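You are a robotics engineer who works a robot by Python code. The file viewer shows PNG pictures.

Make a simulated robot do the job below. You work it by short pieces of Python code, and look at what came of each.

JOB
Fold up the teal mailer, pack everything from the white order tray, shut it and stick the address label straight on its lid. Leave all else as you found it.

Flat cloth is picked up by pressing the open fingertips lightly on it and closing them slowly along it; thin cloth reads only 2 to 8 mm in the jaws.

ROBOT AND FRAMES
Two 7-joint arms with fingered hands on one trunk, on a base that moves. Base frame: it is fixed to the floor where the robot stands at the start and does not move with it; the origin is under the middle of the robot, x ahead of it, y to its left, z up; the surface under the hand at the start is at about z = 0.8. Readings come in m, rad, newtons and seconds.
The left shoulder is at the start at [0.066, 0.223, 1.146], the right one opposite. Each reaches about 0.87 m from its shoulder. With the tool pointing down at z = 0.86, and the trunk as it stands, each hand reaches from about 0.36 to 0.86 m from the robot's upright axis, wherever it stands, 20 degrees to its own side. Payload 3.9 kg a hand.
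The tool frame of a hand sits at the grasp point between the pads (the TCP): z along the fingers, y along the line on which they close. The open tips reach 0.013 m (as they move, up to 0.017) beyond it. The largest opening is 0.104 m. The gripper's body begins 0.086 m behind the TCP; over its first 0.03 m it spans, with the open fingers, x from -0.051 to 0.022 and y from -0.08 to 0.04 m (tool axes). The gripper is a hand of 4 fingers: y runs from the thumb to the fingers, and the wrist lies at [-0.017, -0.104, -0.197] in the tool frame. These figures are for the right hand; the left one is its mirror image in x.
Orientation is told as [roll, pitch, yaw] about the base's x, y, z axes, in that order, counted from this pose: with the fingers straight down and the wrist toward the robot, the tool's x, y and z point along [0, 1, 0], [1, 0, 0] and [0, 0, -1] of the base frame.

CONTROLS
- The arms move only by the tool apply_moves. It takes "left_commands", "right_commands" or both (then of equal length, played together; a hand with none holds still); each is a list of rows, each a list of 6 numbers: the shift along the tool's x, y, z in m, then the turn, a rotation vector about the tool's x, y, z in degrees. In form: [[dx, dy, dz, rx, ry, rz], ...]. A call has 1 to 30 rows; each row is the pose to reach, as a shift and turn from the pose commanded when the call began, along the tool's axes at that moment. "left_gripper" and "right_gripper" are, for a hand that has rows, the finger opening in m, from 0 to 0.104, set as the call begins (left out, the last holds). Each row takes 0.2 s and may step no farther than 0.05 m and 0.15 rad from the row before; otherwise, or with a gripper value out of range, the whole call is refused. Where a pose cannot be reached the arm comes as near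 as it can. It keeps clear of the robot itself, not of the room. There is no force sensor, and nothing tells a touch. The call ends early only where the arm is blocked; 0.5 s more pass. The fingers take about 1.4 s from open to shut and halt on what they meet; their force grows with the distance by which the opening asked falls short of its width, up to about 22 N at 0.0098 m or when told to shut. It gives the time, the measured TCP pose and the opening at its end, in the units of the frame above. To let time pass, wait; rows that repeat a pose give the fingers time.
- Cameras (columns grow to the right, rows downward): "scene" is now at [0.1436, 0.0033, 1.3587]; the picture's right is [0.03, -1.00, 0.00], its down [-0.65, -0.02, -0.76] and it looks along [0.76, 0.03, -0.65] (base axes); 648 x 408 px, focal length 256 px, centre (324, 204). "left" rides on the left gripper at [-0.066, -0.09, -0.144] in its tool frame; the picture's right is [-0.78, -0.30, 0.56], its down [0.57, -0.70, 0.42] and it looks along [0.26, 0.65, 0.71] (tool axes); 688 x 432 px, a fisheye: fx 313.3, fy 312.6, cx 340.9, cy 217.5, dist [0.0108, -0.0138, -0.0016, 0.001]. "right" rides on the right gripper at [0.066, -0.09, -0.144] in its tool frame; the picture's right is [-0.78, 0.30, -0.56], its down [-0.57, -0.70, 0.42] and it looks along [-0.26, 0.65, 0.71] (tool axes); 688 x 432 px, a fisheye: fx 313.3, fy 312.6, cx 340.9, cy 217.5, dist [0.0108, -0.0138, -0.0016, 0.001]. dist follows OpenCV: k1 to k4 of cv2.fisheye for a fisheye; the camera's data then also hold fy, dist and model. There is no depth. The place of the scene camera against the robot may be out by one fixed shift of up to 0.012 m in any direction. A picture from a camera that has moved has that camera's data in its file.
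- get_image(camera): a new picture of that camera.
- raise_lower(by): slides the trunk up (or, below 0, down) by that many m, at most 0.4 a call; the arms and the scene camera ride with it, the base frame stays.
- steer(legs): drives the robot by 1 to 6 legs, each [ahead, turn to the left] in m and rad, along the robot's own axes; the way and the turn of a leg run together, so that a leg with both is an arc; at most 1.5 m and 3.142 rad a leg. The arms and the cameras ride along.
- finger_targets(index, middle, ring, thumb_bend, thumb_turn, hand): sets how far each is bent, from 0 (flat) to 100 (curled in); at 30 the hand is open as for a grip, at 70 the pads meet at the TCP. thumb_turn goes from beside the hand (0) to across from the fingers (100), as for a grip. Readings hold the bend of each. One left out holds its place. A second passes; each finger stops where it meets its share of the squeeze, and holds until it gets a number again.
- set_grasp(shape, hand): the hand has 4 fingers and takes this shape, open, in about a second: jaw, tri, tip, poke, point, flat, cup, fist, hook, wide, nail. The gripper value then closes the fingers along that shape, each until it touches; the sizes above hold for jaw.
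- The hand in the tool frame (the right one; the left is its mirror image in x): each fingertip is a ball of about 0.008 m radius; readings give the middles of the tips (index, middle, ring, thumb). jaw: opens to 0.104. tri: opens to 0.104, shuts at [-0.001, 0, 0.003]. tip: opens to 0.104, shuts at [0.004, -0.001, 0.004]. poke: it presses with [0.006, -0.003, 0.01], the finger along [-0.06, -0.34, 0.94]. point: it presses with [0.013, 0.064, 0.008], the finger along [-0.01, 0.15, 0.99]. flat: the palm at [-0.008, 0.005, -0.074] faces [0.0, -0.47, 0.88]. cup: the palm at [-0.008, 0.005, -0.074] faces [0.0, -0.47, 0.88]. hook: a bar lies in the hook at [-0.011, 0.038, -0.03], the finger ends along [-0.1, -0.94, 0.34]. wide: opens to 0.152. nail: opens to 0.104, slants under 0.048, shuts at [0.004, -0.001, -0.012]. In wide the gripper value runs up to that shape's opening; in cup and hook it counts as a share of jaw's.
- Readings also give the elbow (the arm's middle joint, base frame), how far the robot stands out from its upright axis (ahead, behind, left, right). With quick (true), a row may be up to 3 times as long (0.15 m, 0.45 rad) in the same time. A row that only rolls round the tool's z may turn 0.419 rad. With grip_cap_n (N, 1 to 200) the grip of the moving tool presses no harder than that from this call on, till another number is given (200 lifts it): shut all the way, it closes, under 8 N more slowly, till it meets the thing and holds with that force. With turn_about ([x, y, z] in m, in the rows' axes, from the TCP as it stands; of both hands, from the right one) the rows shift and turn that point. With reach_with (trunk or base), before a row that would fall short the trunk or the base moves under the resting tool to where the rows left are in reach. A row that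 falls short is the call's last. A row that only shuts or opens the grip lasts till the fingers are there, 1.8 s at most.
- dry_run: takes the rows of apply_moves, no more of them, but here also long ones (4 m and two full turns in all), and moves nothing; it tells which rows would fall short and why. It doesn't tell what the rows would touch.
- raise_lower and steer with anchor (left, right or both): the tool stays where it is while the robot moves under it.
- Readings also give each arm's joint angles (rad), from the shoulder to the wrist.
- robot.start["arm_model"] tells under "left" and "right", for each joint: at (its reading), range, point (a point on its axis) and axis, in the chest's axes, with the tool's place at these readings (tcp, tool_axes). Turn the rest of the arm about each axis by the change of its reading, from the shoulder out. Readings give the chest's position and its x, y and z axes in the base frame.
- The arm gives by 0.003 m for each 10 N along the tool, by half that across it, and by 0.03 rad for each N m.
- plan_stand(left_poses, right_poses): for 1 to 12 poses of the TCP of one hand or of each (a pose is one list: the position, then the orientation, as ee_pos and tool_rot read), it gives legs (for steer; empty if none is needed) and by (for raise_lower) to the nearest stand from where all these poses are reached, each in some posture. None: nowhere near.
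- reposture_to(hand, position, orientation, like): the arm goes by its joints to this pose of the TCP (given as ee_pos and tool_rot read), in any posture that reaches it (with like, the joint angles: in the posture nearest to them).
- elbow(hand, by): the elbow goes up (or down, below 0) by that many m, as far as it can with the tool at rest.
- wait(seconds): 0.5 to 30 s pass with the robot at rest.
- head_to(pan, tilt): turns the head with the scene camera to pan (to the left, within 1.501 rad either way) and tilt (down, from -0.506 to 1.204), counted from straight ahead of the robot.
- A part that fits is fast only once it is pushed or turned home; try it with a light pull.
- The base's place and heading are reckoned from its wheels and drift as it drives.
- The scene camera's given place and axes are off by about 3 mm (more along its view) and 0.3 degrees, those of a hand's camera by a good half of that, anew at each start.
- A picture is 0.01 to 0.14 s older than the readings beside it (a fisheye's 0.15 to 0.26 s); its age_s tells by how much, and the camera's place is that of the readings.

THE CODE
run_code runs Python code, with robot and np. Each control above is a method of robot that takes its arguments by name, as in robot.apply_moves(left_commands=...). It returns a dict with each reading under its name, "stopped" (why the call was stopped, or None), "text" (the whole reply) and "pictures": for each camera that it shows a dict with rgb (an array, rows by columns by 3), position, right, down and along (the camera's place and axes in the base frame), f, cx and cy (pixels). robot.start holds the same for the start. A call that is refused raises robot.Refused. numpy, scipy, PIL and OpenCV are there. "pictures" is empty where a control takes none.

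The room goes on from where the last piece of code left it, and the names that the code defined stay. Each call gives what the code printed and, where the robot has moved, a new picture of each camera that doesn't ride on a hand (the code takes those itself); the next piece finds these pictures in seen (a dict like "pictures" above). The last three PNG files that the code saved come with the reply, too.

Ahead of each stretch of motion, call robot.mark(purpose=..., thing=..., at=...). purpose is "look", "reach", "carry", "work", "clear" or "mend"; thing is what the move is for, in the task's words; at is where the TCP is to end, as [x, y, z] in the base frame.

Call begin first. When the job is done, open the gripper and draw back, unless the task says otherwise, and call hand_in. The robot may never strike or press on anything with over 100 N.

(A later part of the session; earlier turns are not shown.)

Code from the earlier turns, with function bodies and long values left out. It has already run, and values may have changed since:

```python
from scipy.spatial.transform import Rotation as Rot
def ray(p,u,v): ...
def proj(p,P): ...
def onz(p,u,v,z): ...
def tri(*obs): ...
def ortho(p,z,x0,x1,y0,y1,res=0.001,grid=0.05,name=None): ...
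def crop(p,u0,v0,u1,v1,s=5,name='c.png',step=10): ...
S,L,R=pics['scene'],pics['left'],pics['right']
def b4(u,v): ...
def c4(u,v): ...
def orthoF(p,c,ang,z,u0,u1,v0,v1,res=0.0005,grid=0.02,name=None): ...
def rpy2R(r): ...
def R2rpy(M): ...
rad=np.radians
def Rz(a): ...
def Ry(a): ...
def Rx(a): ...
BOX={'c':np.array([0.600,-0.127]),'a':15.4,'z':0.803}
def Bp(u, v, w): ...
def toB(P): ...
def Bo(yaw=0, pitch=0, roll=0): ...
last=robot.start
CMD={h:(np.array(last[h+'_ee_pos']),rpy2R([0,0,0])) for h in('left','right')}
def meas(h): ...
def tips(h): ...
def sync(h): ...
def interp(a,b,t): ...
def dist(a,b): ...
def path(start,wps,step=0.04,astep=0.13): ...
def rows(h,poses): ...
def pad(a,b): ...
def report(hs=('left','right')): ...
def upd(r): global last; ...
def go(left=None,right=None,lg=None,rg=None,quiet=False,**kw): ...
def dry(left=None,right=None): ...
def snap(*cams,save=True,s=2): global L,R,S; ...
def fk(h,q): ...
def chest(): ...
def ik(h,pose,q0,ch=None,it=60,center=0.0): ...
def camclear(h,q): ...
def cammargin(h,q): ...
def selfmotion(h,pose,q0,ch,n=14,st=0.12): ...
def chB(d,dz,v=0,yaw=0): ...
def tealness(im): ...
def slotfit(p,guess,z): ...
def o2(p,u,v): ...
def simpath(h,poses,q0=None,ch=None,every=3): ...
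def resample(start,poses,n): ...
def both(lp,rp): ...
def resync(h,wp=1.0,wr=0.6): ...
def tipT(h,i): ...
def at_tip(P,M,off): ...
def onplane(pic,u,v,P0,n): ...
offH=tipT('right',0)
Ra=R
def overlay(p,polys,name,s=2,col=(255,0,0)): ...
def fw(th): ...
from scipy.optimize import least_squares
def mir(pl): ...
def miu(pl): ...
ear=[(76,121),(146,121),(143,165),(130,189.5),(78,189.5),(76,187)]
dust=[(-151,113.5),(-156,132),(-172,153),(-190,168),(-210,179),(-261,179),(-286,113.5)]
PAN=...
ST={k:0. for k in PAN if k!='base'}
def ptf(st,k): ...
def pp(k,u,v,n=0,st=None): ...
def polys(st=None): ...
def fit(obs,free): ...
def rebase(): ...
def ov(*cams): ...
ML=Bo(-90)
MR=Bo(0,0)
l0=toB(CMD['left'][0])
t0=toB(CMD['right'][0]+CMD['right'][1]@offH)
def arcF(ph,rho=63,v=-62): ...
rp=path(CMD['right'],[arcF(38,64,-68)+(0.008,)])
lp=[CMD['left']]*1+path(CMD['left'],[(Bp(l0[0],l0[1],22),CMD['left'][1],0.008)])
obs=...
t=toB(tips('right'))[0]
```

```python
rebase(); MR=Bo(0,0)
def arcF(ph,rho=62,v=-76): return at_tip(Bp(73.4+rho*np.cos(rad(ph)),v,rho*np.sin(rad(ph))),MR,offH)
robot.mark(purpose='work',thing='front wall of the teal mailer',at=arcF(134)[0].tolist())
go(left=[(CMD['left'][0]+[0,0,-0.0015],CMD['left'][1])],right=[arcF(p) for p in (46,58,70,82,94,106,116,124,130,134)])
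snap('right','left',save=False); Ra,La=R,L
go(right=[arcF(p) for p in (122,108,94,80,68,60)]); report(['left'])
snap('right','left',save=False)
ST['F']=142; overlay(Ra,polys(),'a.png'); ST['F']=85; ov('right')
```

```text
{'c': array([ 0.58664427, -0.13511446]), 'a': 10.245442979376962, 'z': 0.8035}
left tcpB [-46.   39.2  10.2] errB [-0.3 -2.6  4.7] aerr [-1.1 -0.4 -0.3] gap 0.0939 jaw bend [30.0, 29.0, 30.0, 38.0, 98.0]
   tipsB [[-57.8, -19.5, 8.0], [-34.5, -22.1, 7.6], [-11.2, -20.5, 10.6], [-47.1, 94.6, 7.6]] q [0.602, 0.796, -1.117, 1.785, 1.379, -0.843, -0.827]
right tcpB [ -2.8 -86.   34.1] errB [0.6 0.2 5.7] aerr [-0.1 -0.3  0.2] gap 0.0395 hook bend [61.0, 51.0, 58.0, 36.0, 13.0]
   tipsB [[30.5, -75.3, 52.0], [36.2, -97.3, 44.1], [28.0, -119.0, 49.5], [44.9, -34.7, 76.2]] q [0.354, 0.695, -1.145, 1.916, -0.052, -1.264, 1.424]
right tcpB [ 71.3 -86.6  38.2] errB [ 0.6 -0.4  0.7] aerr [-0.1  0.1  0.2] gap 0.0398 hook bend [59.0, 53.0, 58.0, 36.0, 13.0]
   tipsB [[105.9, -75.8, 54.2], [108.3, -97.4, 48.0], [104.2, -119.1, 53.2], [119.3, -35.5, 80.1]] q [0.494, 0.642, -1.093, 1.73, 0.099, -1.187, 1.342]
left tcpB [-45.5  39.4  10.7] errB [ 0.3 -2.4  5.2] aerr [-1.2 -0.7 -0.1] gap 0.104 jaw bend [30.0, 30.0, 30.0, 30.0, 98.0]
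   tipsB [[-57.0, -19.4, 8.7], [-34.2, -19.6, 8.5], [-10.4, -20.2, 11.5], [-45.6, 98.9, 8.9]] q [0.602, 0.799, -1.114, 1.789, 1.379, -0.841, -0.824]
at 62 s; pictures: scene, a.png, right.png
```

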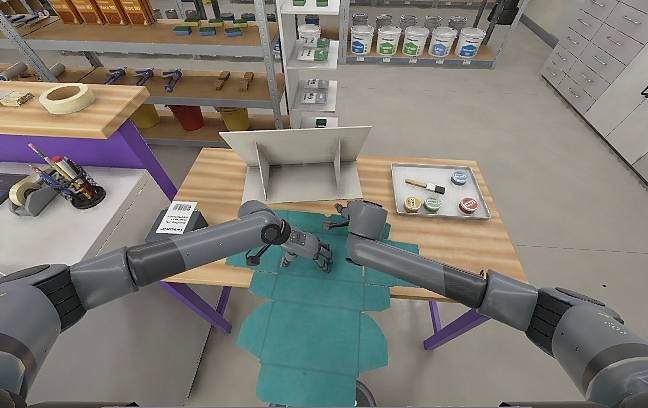

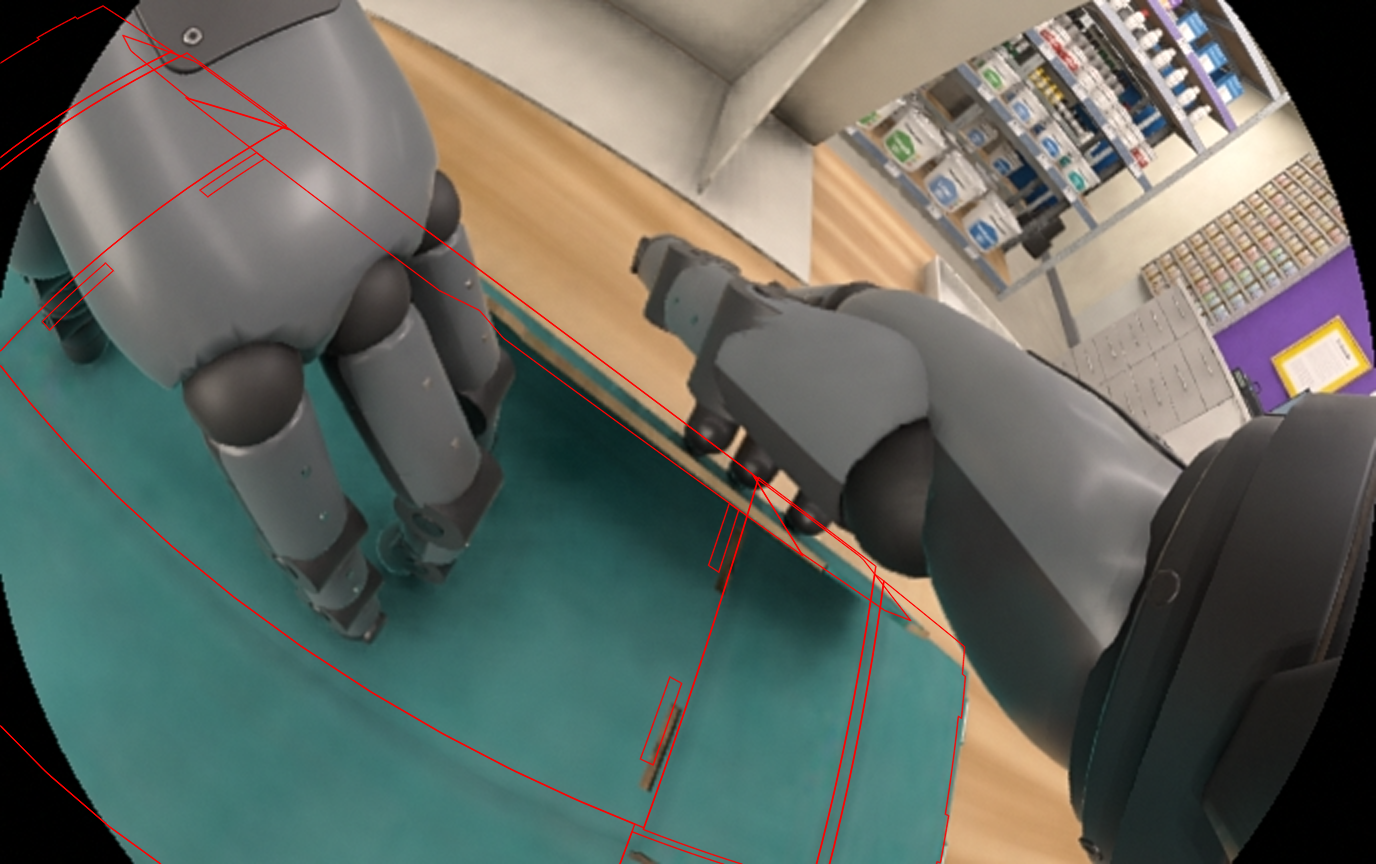

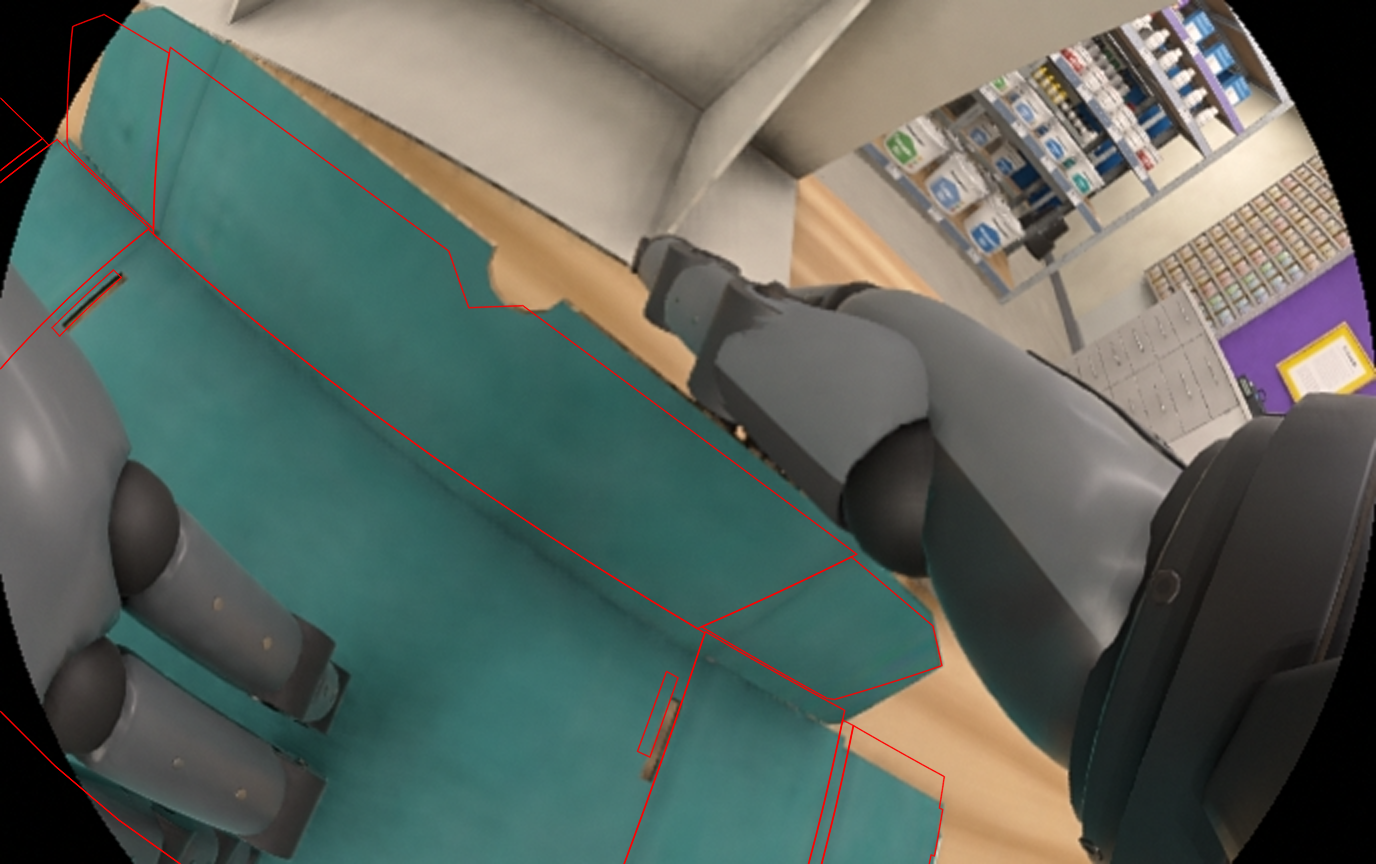

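```python
ST['F']=65
obs=[(R,(662,740),'base',(38,-117.5)),(R,(93,300),'base',(38,117.5)),(R,(846,738),'AR',(74,-201)),(R,(939,801),'CR',(66.5,-280)),(R,(942,665),'FR',(130,-189.5)),(R,(497,247),'F',(148,11)),(R,(564,298),'F',(148,-11)),(R,(229,40),'F',(148,121))]
fit(obs,['du','dv','da','F']); keep=dict(ST); rebase()
t=toB(tips('right'))[0]; print(np.degrees(np.arctan2(t[2],t[0]-73.4)),np.hypot(t[2],t[0]-73.4))
F1=ST['F']; ST['F']=135
fit([(Ra,(662,748),'base',(-38,-117.5)),(Ra,(967,680),'CR',(66.5,-280)),(Ra,(924,634),'FR',(130,-189.5)),(Ra,(520,342),'F',(148,-11))],['F'])
overlay(Ra,polys(),'a.png'); ST['F']=F1
overlay(La,polys(),'b.png')
```

```text
{'du': -3.1, 'dv': -2.5, 'da': -2.2, 'F': 71.1} res [1.  2.5 0.7 3.  1.3 1.4 0.5 0.7]
{'c': array([ 0.58403929, -0.13809393]), 'a': 8.050468697380824, 'z': 0.8035}
54.770749426795504 66.37696739058127
{'F': 137.5} res [3.1 3.7 2.3 3.4]
at 62 s; pictures: a.png, b.png
```

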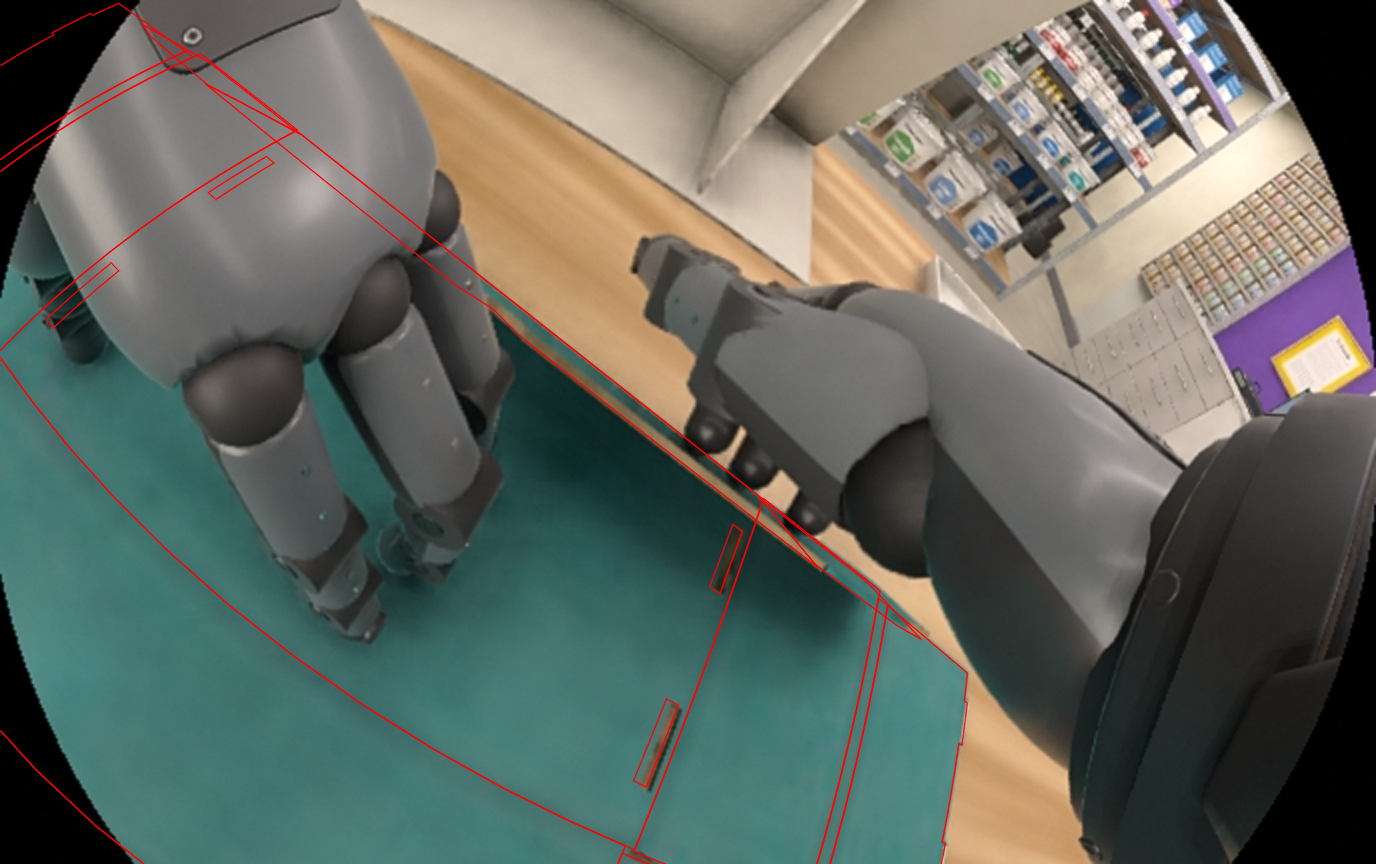

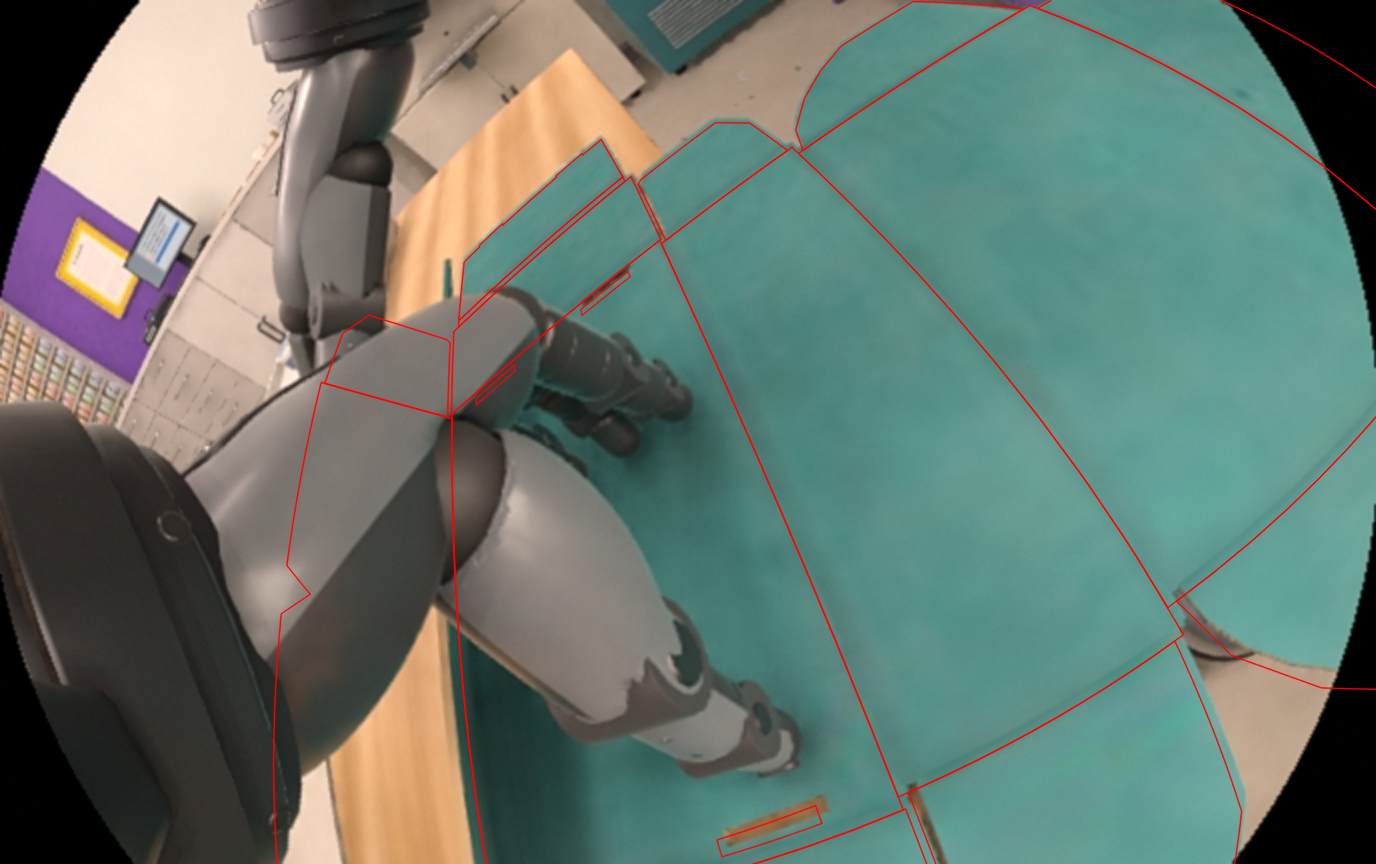

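```python
l0=toB(CMD['left'][0]); ML=Bo(-90); MR=Bo(0,0); print(l0)
def arcF(ph,rho=62,v=-84): return at_tip(Bp(73.4+rho*np.cos(rad(ph)),v,rho*np.sin(rad(ph))),MR,offH)
robot.mark(purpose='reach',thing='base of the teal mailer, to hold it down',at=Bp(-60,48,5).tolist())
go(left=path(CMD['left'],[(Bp(l0[0],l0[1],17),CMD['left'][1],0.012),(Bp(-60,48,17),ML,0.02),(Bp(-60,48,4.5),ML,0.005)]),quiet=True)
robot.mark(purpose='work',thing='front wall of the teal mailer',at=arcF(146)[0].tolist())
go(right=[arcF(p) for p in (66,80,94,106,118,128,136,142,146)]); report(['left'])
snap('right','left',save=False); ST['F']=150; ov('right','left')
```

```text
[-44.29281322  42.62523568   5.5       ]
right tcpB [ -6.3 -94.8  29.7] errB [ 5.4 -0.6 11.2] aerr [-0.4 -1.7  0.3] gap 0.0399 hook bend [59.0, 51.0, 57.0, 36.0, 13.0]
   tipsB [[27.8, -83.7, 46.7], [33.6, -105.6, 41.2], [26.3, -126.9, 47.7], [40.3, -43.1, 72.5]] q [0.318, 0.709, -1.154, 1.936, -0.115, -1.283, 1.471]
left tcpB [-61.5  46.9   9.8] errB [-1.5 -1.1  5.3] aerr [-1.4 -0.7 -0.3] gap 0.0937 jaw bend [30.0, 29.0, 30.0, 40.0, 98.0]
   tipsB [[-73.9, -11.7, 7.9], [-50.5, -15.9, 7.7], [-27.4, -13.3, 10.7], [-60.0, 106.6, 8.2]] q [0.583, 0.831, -1.114, 1.82, 1.41, -0.855, -0.892]
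at 67 s; pictures: scene, right.png, left.png
```

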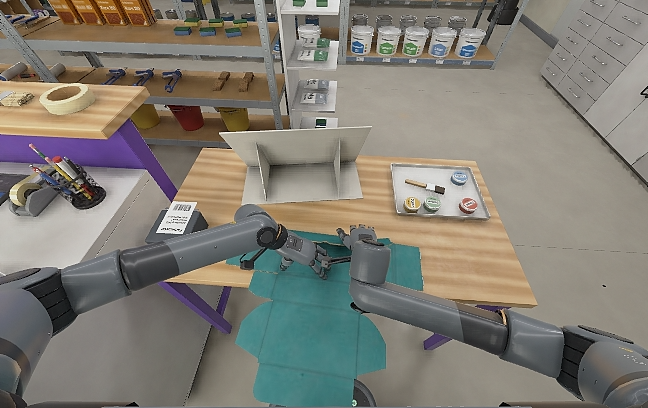

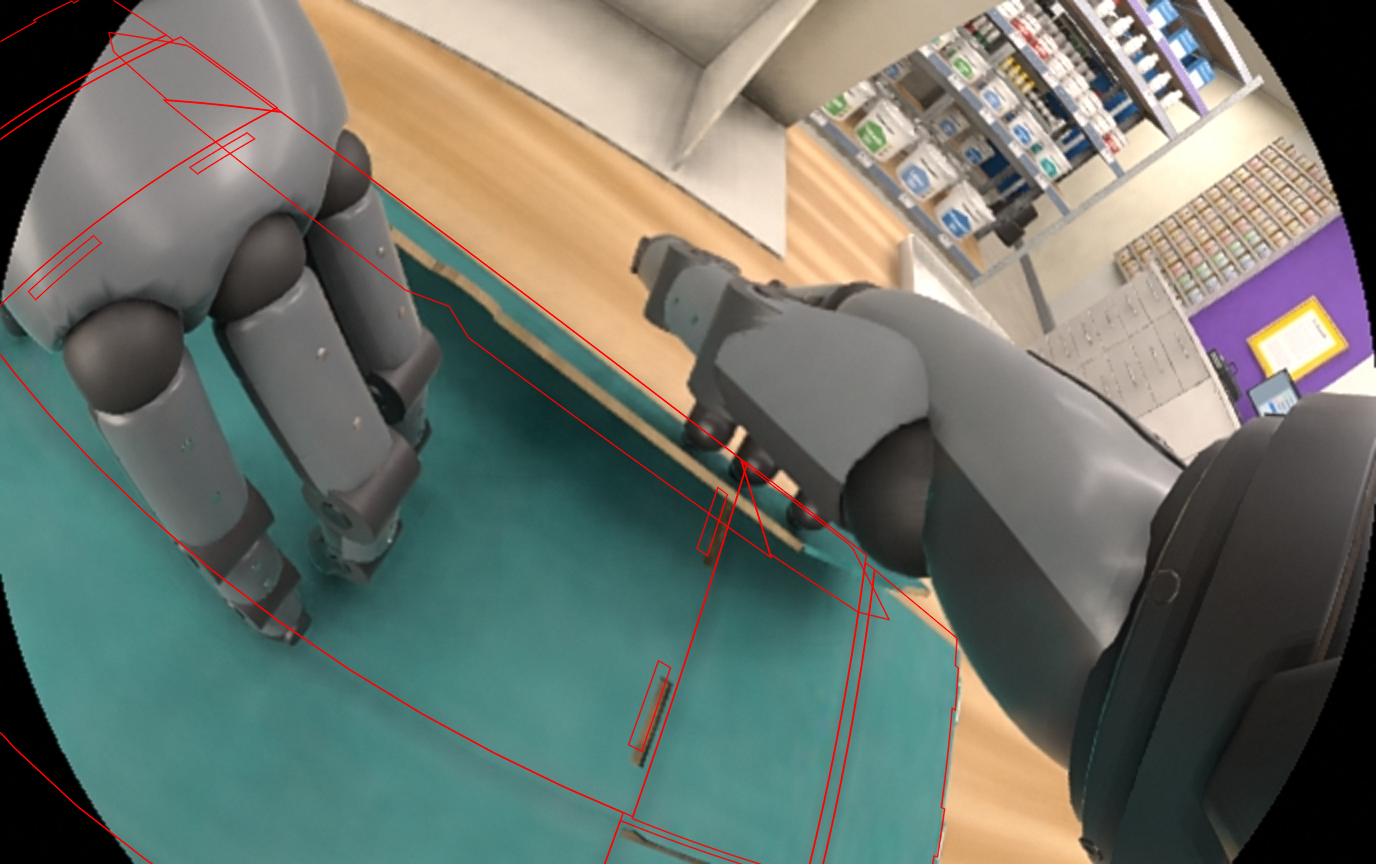

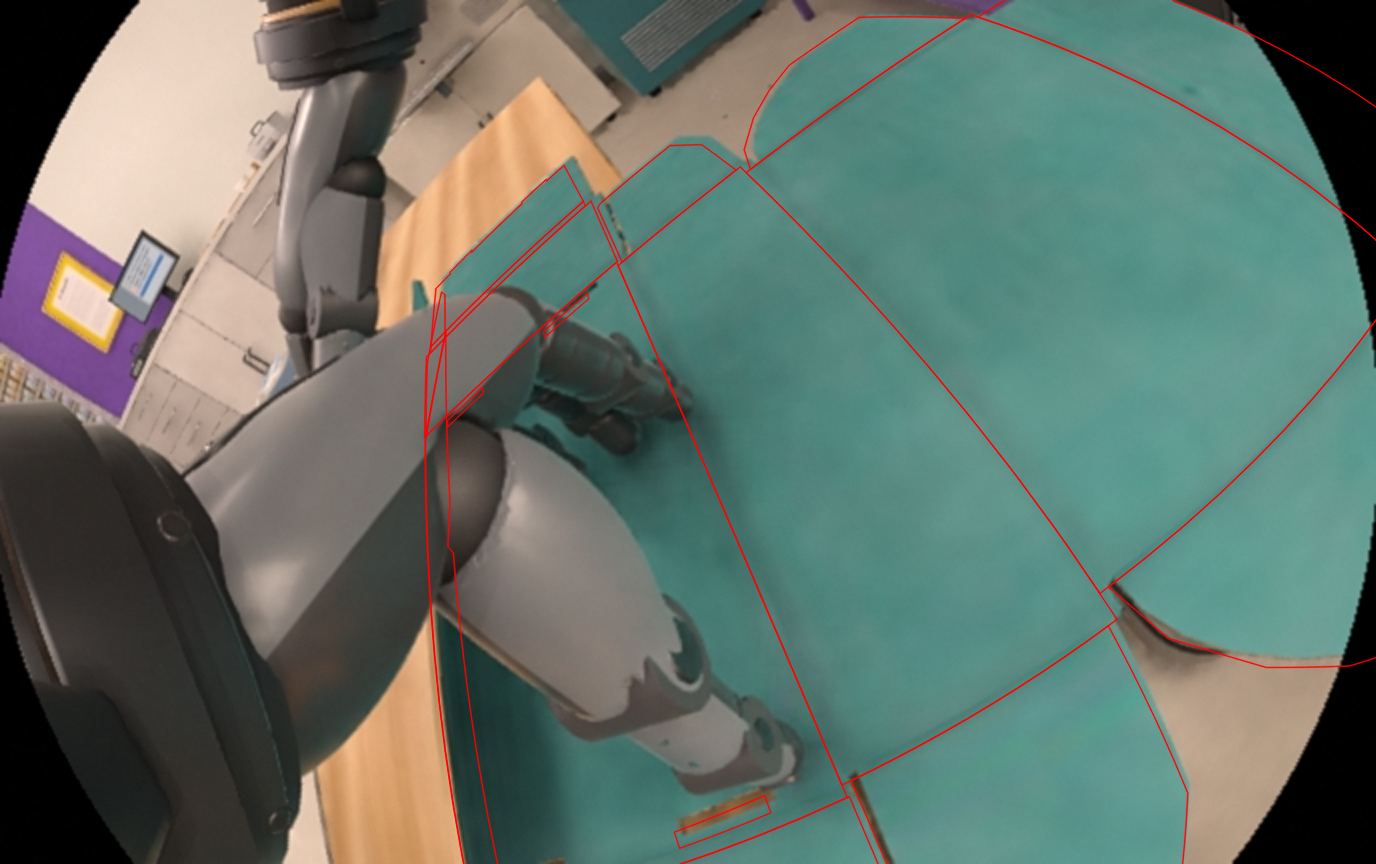

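```python
robot.mark(purpose='clear',thing='front wall of the teal mailer',at=arcF(58)[0].tolist())
go(right=[arcF(p) for p in (132,118,102,86,70,58)]); report(['left'])
snap('right','left',save=False); ST['F']=71; ov('right','left')
```

```text
right tcpB [ 70.2 -93.7  36.9] errB [-2.3  0.5  0.5] aerr [-0.2 -0.   0.1] gap 0.0398 hook bend [60.0, 53.0, 58.0, 36.0, 13.0]
   tipsB [[104.2, -83.3, 53.4], [107.4, -104.5, 47.1], [102.1, -126.9, 51.9], [118.3, -42.6, 78.7]] q [0.463, 0.66, -1.079, 1.756, 0.079, -1.206, 1.367]
left tcpB [-61.6  45.7  10.4] errB [-1.6 -2.3  5.9] aerr [-1.1 -0.6 -0.4] gap 0.0926 jaw bend [30.0, 29.0, 30.0, 40.0, 98.0]
   tipsB [[-74.1, -12.9, 8.2], [-50.5, -15.1, 7.8], [-27.5, -14.6, 11.0], [-62.0, 102.2, 8.1]] q [0.585, 0.831, -1.117, 1.826, 1.403, -0.859, -0.881]
at 69 s; pictures: scene, right.png, left.png
```

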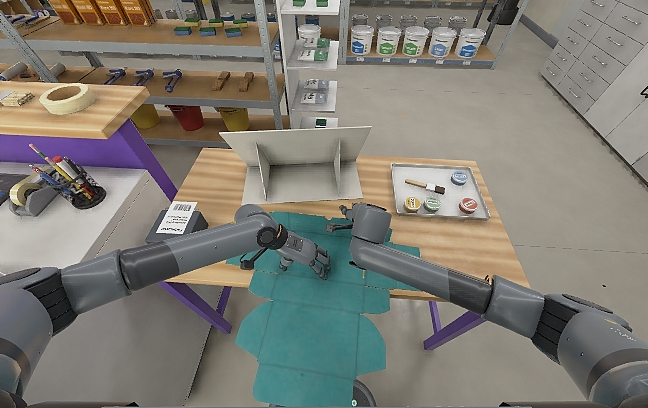

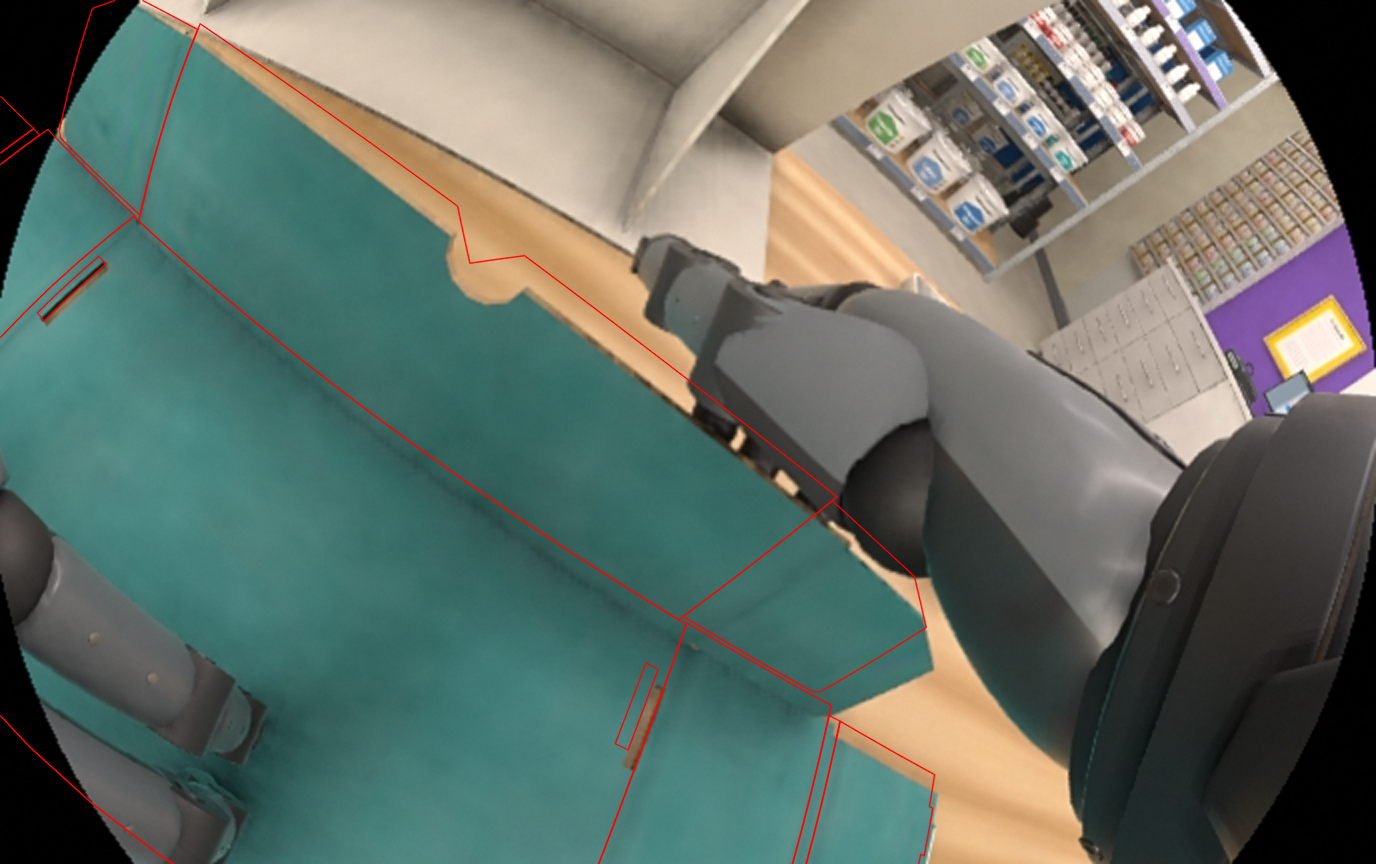

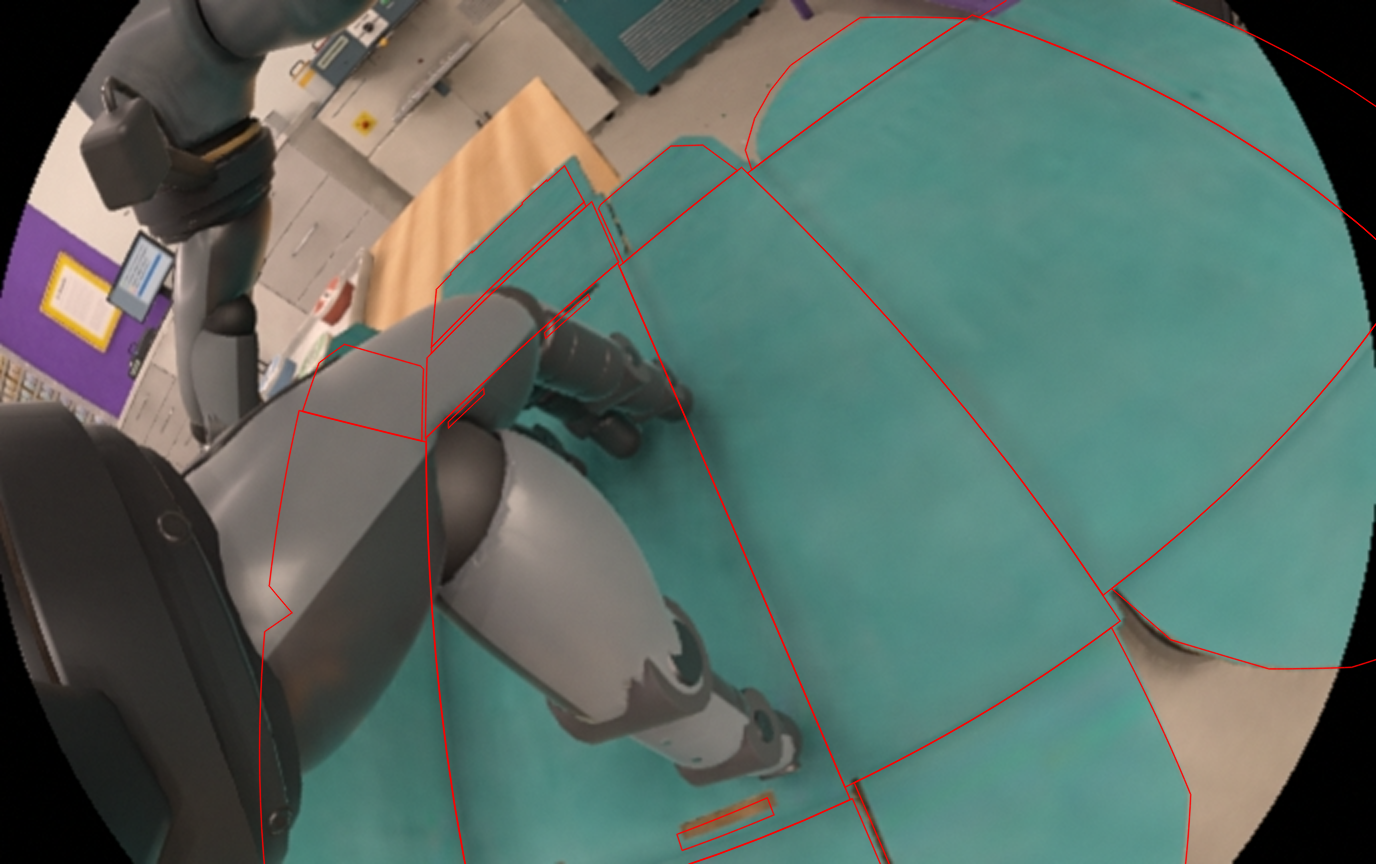

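```python
obs=[(R,(644,728),'base',(38,-117.5)),(R,(75,292),'base',(38,117.5)),(R,(938,795),'CR',(66.5,-280)),(R,(934,669),'FR',(130,-189.5)),(R,(455,235),'F',(148,11)),(R,(527,287),'F',(148,-11)),(R,(194,36),'F',(148,121)),(R,(851,544),'F',(148,-121)),
(L,(728,815),'base',(-38,117.5)),(L,(573,156),'CR',(-66.5,-280)),(L,(1116,590),'K',(-148.5,113.5)),(L,(853,778),'base',(-74,122))]
fit(obs,['du','dv','da','F']); rebase()
crop(R,200,90,480,400,s=4,name='a.png')
```

```text
{'du': -4.5, 'dv': -3.8, 'da': -1.4, 'F': 75.9} res [1.5 2.9 1.7 1.3 0.5 0.9 1.6 1.2 1.7 1.4 4.  1.2]
{'c': array([ 0.58008962, -0.1425349 ]), 'a': 6.677586043238305, 'z': 0.8035}
at 69 s; pictures: a.png
```

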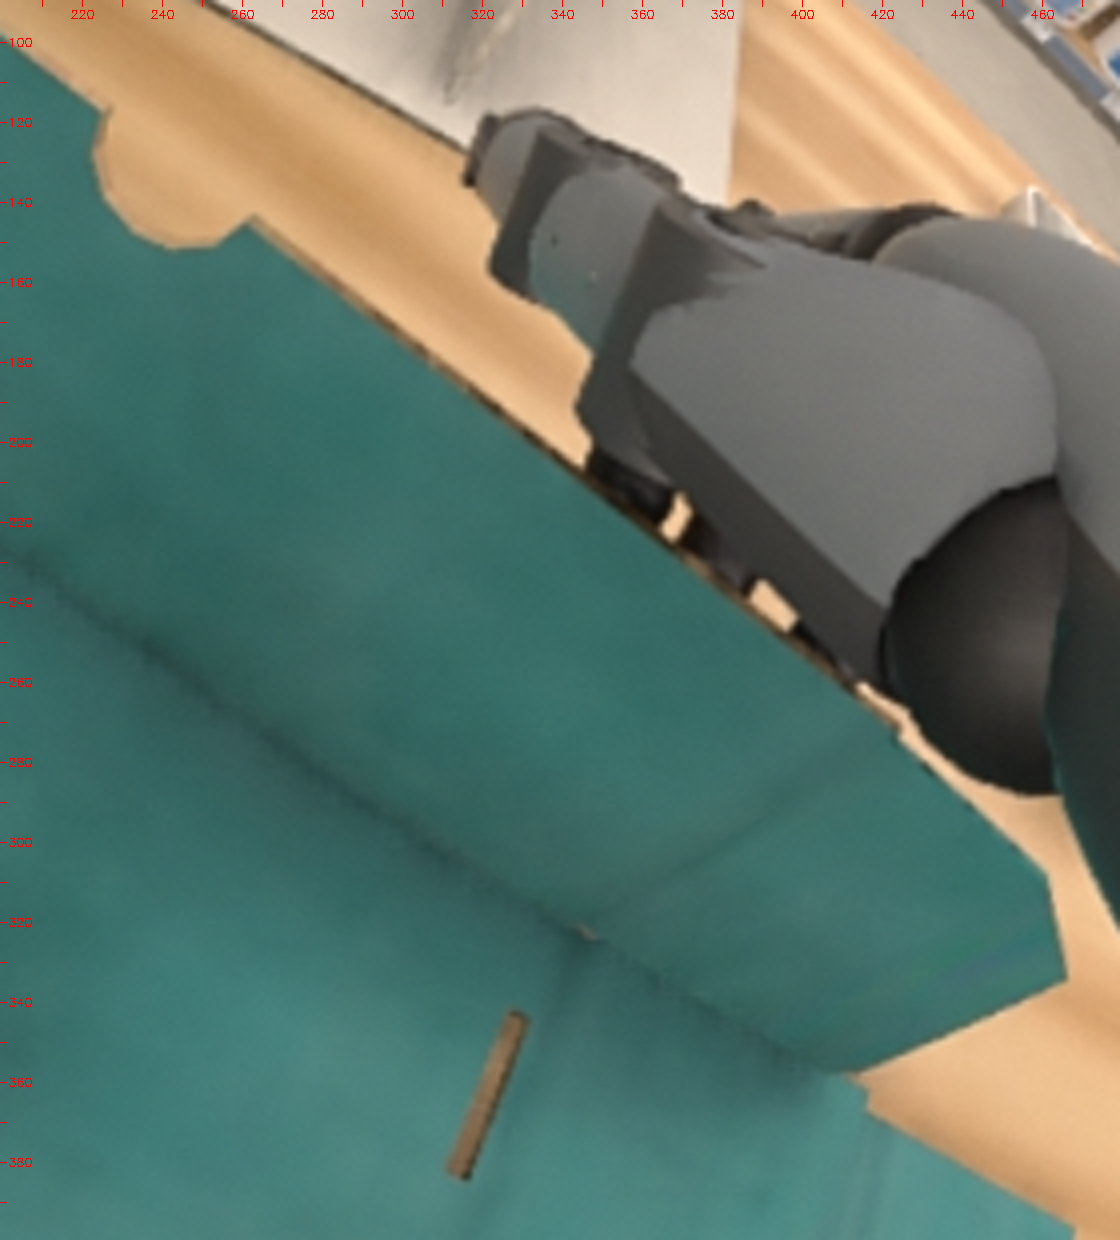

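```python
def oldB(u,v,w): return np.array([0.5973,-0.1254,0.8035])+Rz(16.1)@np.array([u,v,w])/1000
TE=[oldB(-103,190,-1),oldB(-140,-203,-1)]
def edge_u(v):
    a,b=toB(TE[0]),toB(TE[1]); return a[0]+(v-a[1])*(b[0]-a[0])/(b[1]-a[1])
print([round(edge_u(v)) for v in(280,120,0,-120,-280,-400)],'robot',toB(last['chest position']).round(0))
offRing=np.array([-0.038,0.098,-0.024])
Mk=Bo(65,-30)
w1=(Bp(85,-110,120),Bo(0,0)); w2=(Bp(-90,-290,130),Bo(35,-12)); w3=at_tip(Bp(-190,-230,20),Mk,offRing); w4=at_tip(Bp(-175,-200,-32),Mk,offRing); w5=at_tip(Bp(-135,-92,-28),Mk,offRing)
def arcK(ph,M,rho=62,v=-92): return at_tip(Bp(-73.4-rho*np.cos(rad(ph)),v,rho*np.sin(rad(ph))),M,offRing)
full=path(CMD['right'],[w1,w2,w3,w4,w5,arcK(0,Mk),arcK(40,Mk),arcK(75,Mk),arcK(25,Mk),arcK(25,Bo(55,-28),v=80),arcK(80,Bo(50,-20),v=80),arcK(126,Bo(45,-10),v=80)])
simpath('right',full,every=3)
```

```text
[-120, -109, -101, -92, -81, -72] robot [-478.  -69.  487.]
r 0 [ 0.47  0.7  -1.04  1.83  0.12 -1.26  1.35] err 0.0000 elbowB [-205. -410.  287.] lim 0.68 cam 44
r 3 [ 0.39  0.9  -0.94  2.1   0.19 -1.27  1.27] err 0.0000 elbowB [-226. -463.  316.] lim 0.41 cam 40
r 6 [-0.01  1.36 -0.8   2.36  0.03 -0.8   1.26] err 0.0002 elbowB [-316. -551.  405.] lim 0.15 cam 39
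r 9 [-0.94  1.49 -0.06  2.29 -0.56 -0.14  1.56] err 0.0000 elbowB [-421. -568.  490.] lim 0.21 cam 55
r 12 [-0.94  0.94 -0.16  2.04 -0.8   0.36  1.18] err 0.0001 elbowB [-530. -512.  390.] lim 0.22 cam 35
r 15 [-0.87  0.71 -0.23  1.7  -0.77  0.79  0.77] err 0.0000 elbowB [-552. -467.  341.] lim 0.28 cam 12
r 18 [-0.67  0.57 -0.35  1.37 -0.77  0.9   0.6 ] err 0.0000 elbowB [-520. -436.  285.] lim 0.48 cam 7
r 21 [-0.56  0.47 -0.49  1.44 -0.89  0.67  0.71] err 0.0000 elbowB [-500. -408.  255.] lim 0.59 cam 12
r 24 [-0.62  0.62 -0.48  1.71 -0.94  0.56  0.9 ] err 0.0000 elbowB [-505. -444.  282.] lim 0.53 cam 21
r 27 [-0.63  0.58 -0.48  1.67 -0.93  0.59  0.85] err 0.0000 elbowB [-510. -436.  279.] lim 0.52 cam 18
r 30 [-0.6   0.39 -0.66  1.68 -1.07  0.29  0.88] err 0.0000 elbowB [-517. -382.  252.] lim 0.55 cam 20
r 33 [-0.31  0.46 -1.03  1.74 -1.03 -0.25  1.11] err 0.0001 elbowB [-439. -393.  227.] lim 0.77 cam 31
r 36 [ 0.08  0.53 -1.24  1.91 -0.38 -0.82  0.92] err 0.0001 elbowB [-324. -393.  225.] lim 0.60 cam 21
at 69 s; pictures: none, as the robot has not moved
```

```python
Mk=Bo(65,-24); ML=Bo(-90)
robot.mark(purpose='reach',thing='back wall of the teal mailer',at=at_tip(Bp(-135,-92,-30),Mk,offRing)[0].tolist())
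l0=toB(CMD['left'][0])
lp=path(CMD['left'],[(Bp(l0[0],l0[1],20),CMD['left'][1],0.016),(Bp(12,25,22),ML,0.03),(Bp(12,25,12),ML,0.01),(Bp(12,25,5),ML,0.004)])
rp=path(CMD['right'],[(Bp(82,-105,105),Bo(0,0)),(Bp(-20,-200,135),Bo(20,-6)),(Bp(-150,-270,110),Bo(45,-16))])
go(left=lp,right=rp)
upd(robot.set_grasp(shape='flat',hand='right')); print(last['right_fingertips'],last['right_bend'])
snap('right','left',save=False); ov('right','left')
```

```text
left tcpB [12.8 24.4 10.7] errB [ 0.8 -0.6  5.7] aerr [-1.  -0.5 -0.1] gap 0.1037 jaw bend [30.0, 30.0, 30.0, 30.0, 98.0]
   tipsB [[0.6, -34.2, 8.4], [24.0, -35.0, 7.8], [47.1, -35.7, 11.2], [12.7, 83.8, 9.0]] q [0.723, 0.63, -1.094, 1.532, 1.491, -0.937, -0.988]
right tcpB [-152.9 -271.6  111.3] errB [-2.9 -1.6  1.3] aerr [ 0.1  0.1 -0.2] gap 0.0398 hook bend [60.0, 53.0, 58.0, 36.0, 13.0]
   tipsB [[-140.2, -244.6, 136.6], [-121.9, -256.3, 131.3], [-110.6, -276.7, 134.3], [-164.1, -211.2, 165.1]] q [-1.049, 1.131, -0.014, 2.248, -1.011, 0.195, 1.602]
[[0.0163, 0.0943, -0.022], [-0.011, 0.1021, -0.0155], [-0.0382, 0.0911, -0.018], [0.0419, 0.0569, -0.0472]] [0.0, 3.0, 6.0, 34.0, 1.0]
at 73 s; pictures: scene, right.png, left.png
```

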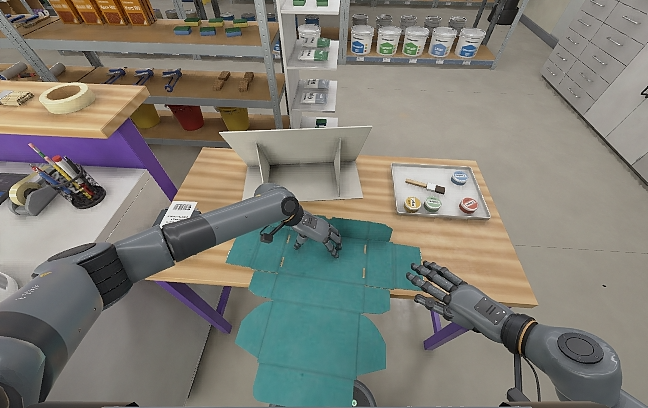

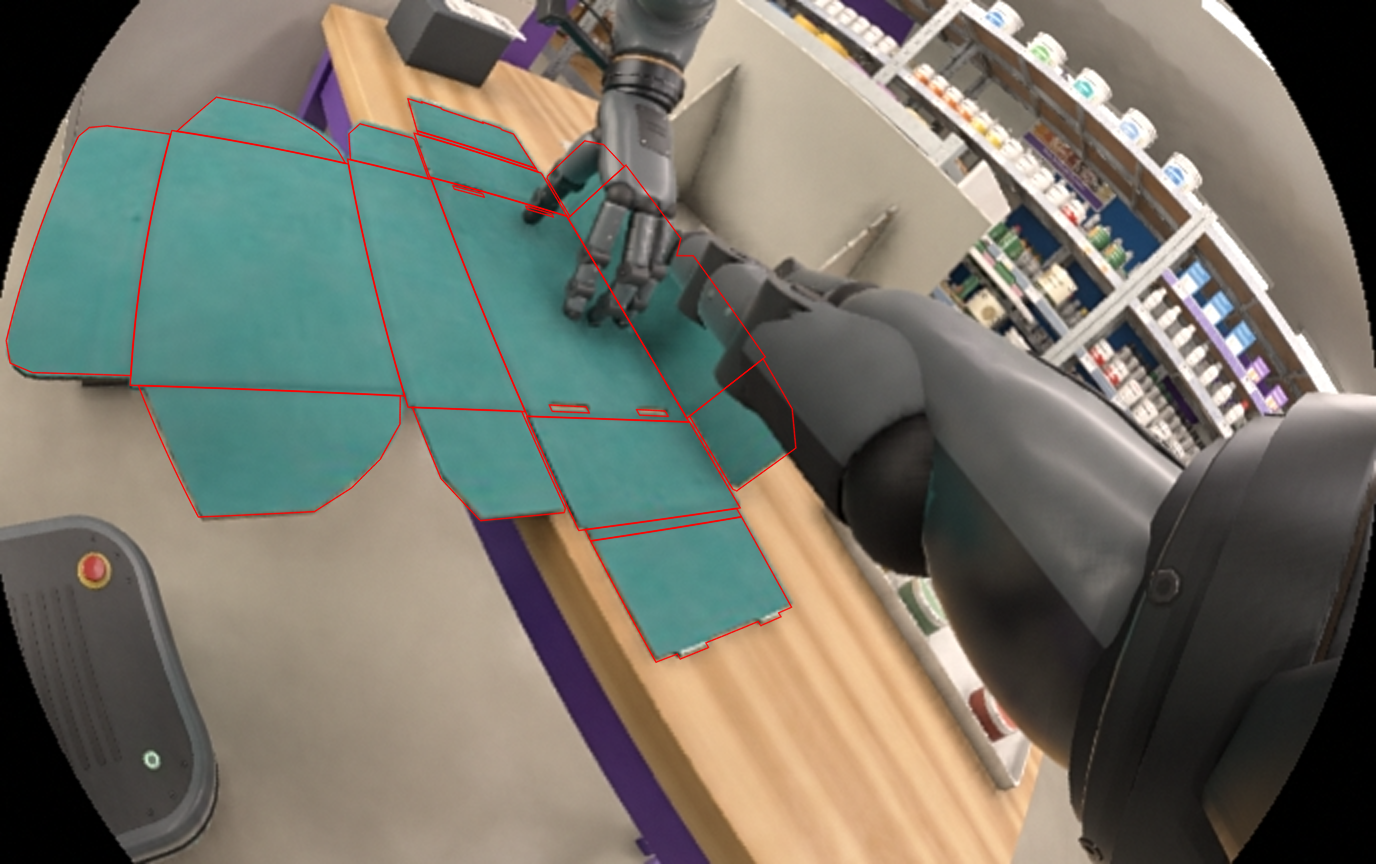

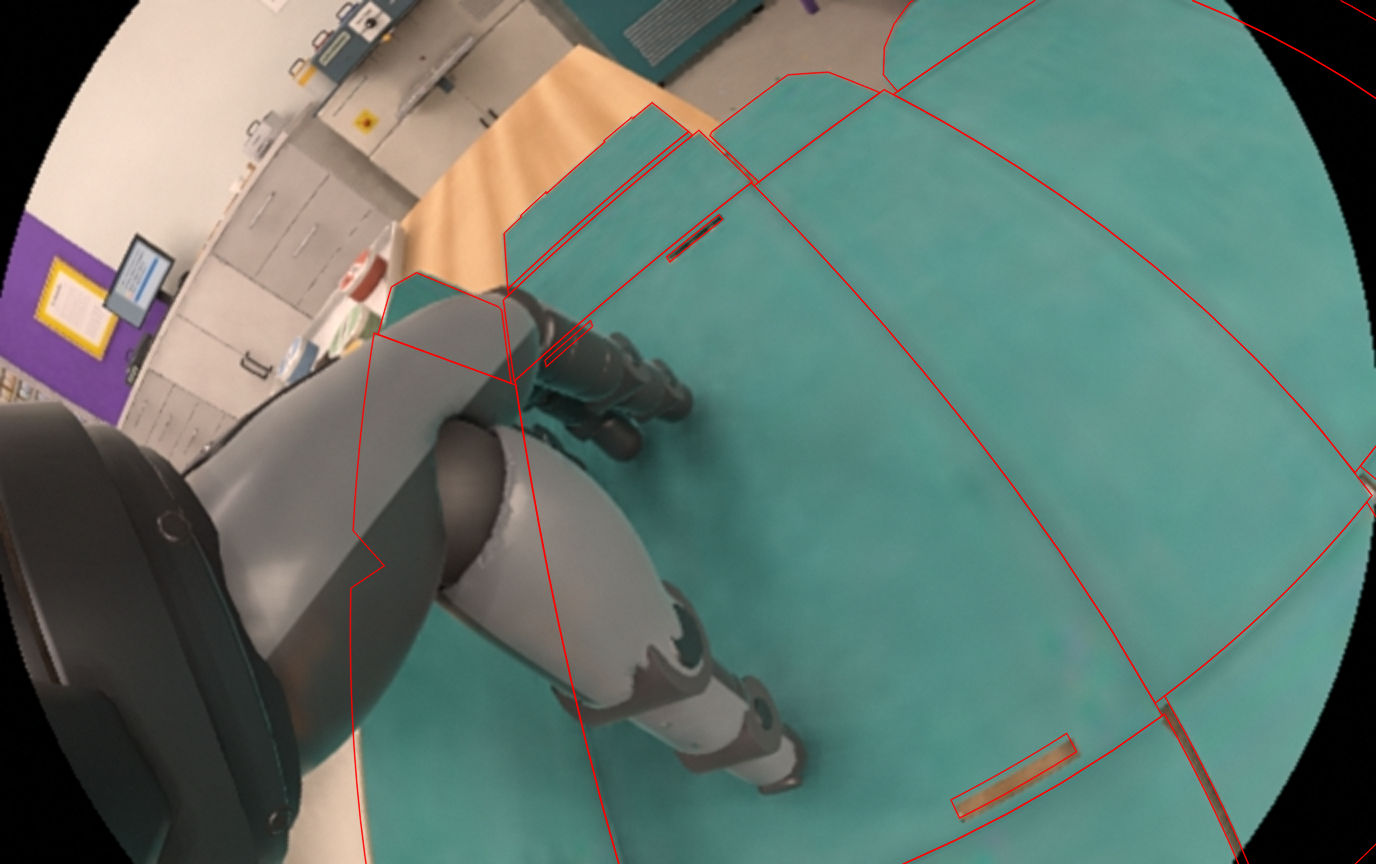

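```python
resync('right',0.7,0.4)
offRing=np.array([-0.0382,0.0915,-0.018])
rp=path(CMD['right'],[at_tip(Bp(-140,-224,45),Mk,offRing),at_tip(Bp(-140,-222,-36),Mk,offRing)+(0.03,),at_tip(Bp(-134,-98,-36),Mk,offRing)+(0.03,)])
simpath('right',rp,every=2); dry(right=rp)
```

```text
r 0 [-0.99  0.96 -0.06  2.13 -1.03  0.39  1.43] err 0.0000 elbowB [-536. -513.  402.] lim 0.16 cam 48
r 2 [-0.89  0.79 -0.13  1.88 -0.98  0.67  1.11] err 0.0001 elbowB [-544. -483.  355.] lim 0.27 cam 24
r 4 [-0.77  0.7  -0.2   1.65 -0.96  0.81  0.93] err 0.0000 elbowB [-530. -466.  319.] lim 0.38 cam 13
r 6 [-0.66  0.61 -0.26  1.43 -0.94  0.85  0.81] err 0.0000 elbowB [-511. -446.  287.] lim 0.50 cam 10
r 8 [-0.64  0.57 -0.32  1.5  -1.    0.75  0.86] err 0.0000 elbowB [-513. -434.  279.] lim 0.51 cam 15
r 10 [-0.62  0.52 -0.4   1.53 -1.07  0.65  0.9 ] err 0.0000 elbowB [-511. -421.  269.] lim 0.53 cam 20
r 11 [-0.6   0.5  -0.44  1.54 -1.1   0.6   0.93] err 0.0000 elbowB [-508. -414.  263.] lim 0.55 cam 22
every row is in reach
right fingertips at the last pose, as now bent (base frame): [[0.408, -0.238, 0.771], [0.437, -0.237, 0.768], [0.459, -0.256, 0.766], [0.369, -0.272, 0.778]]
at 73 s; pictures: scene
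```

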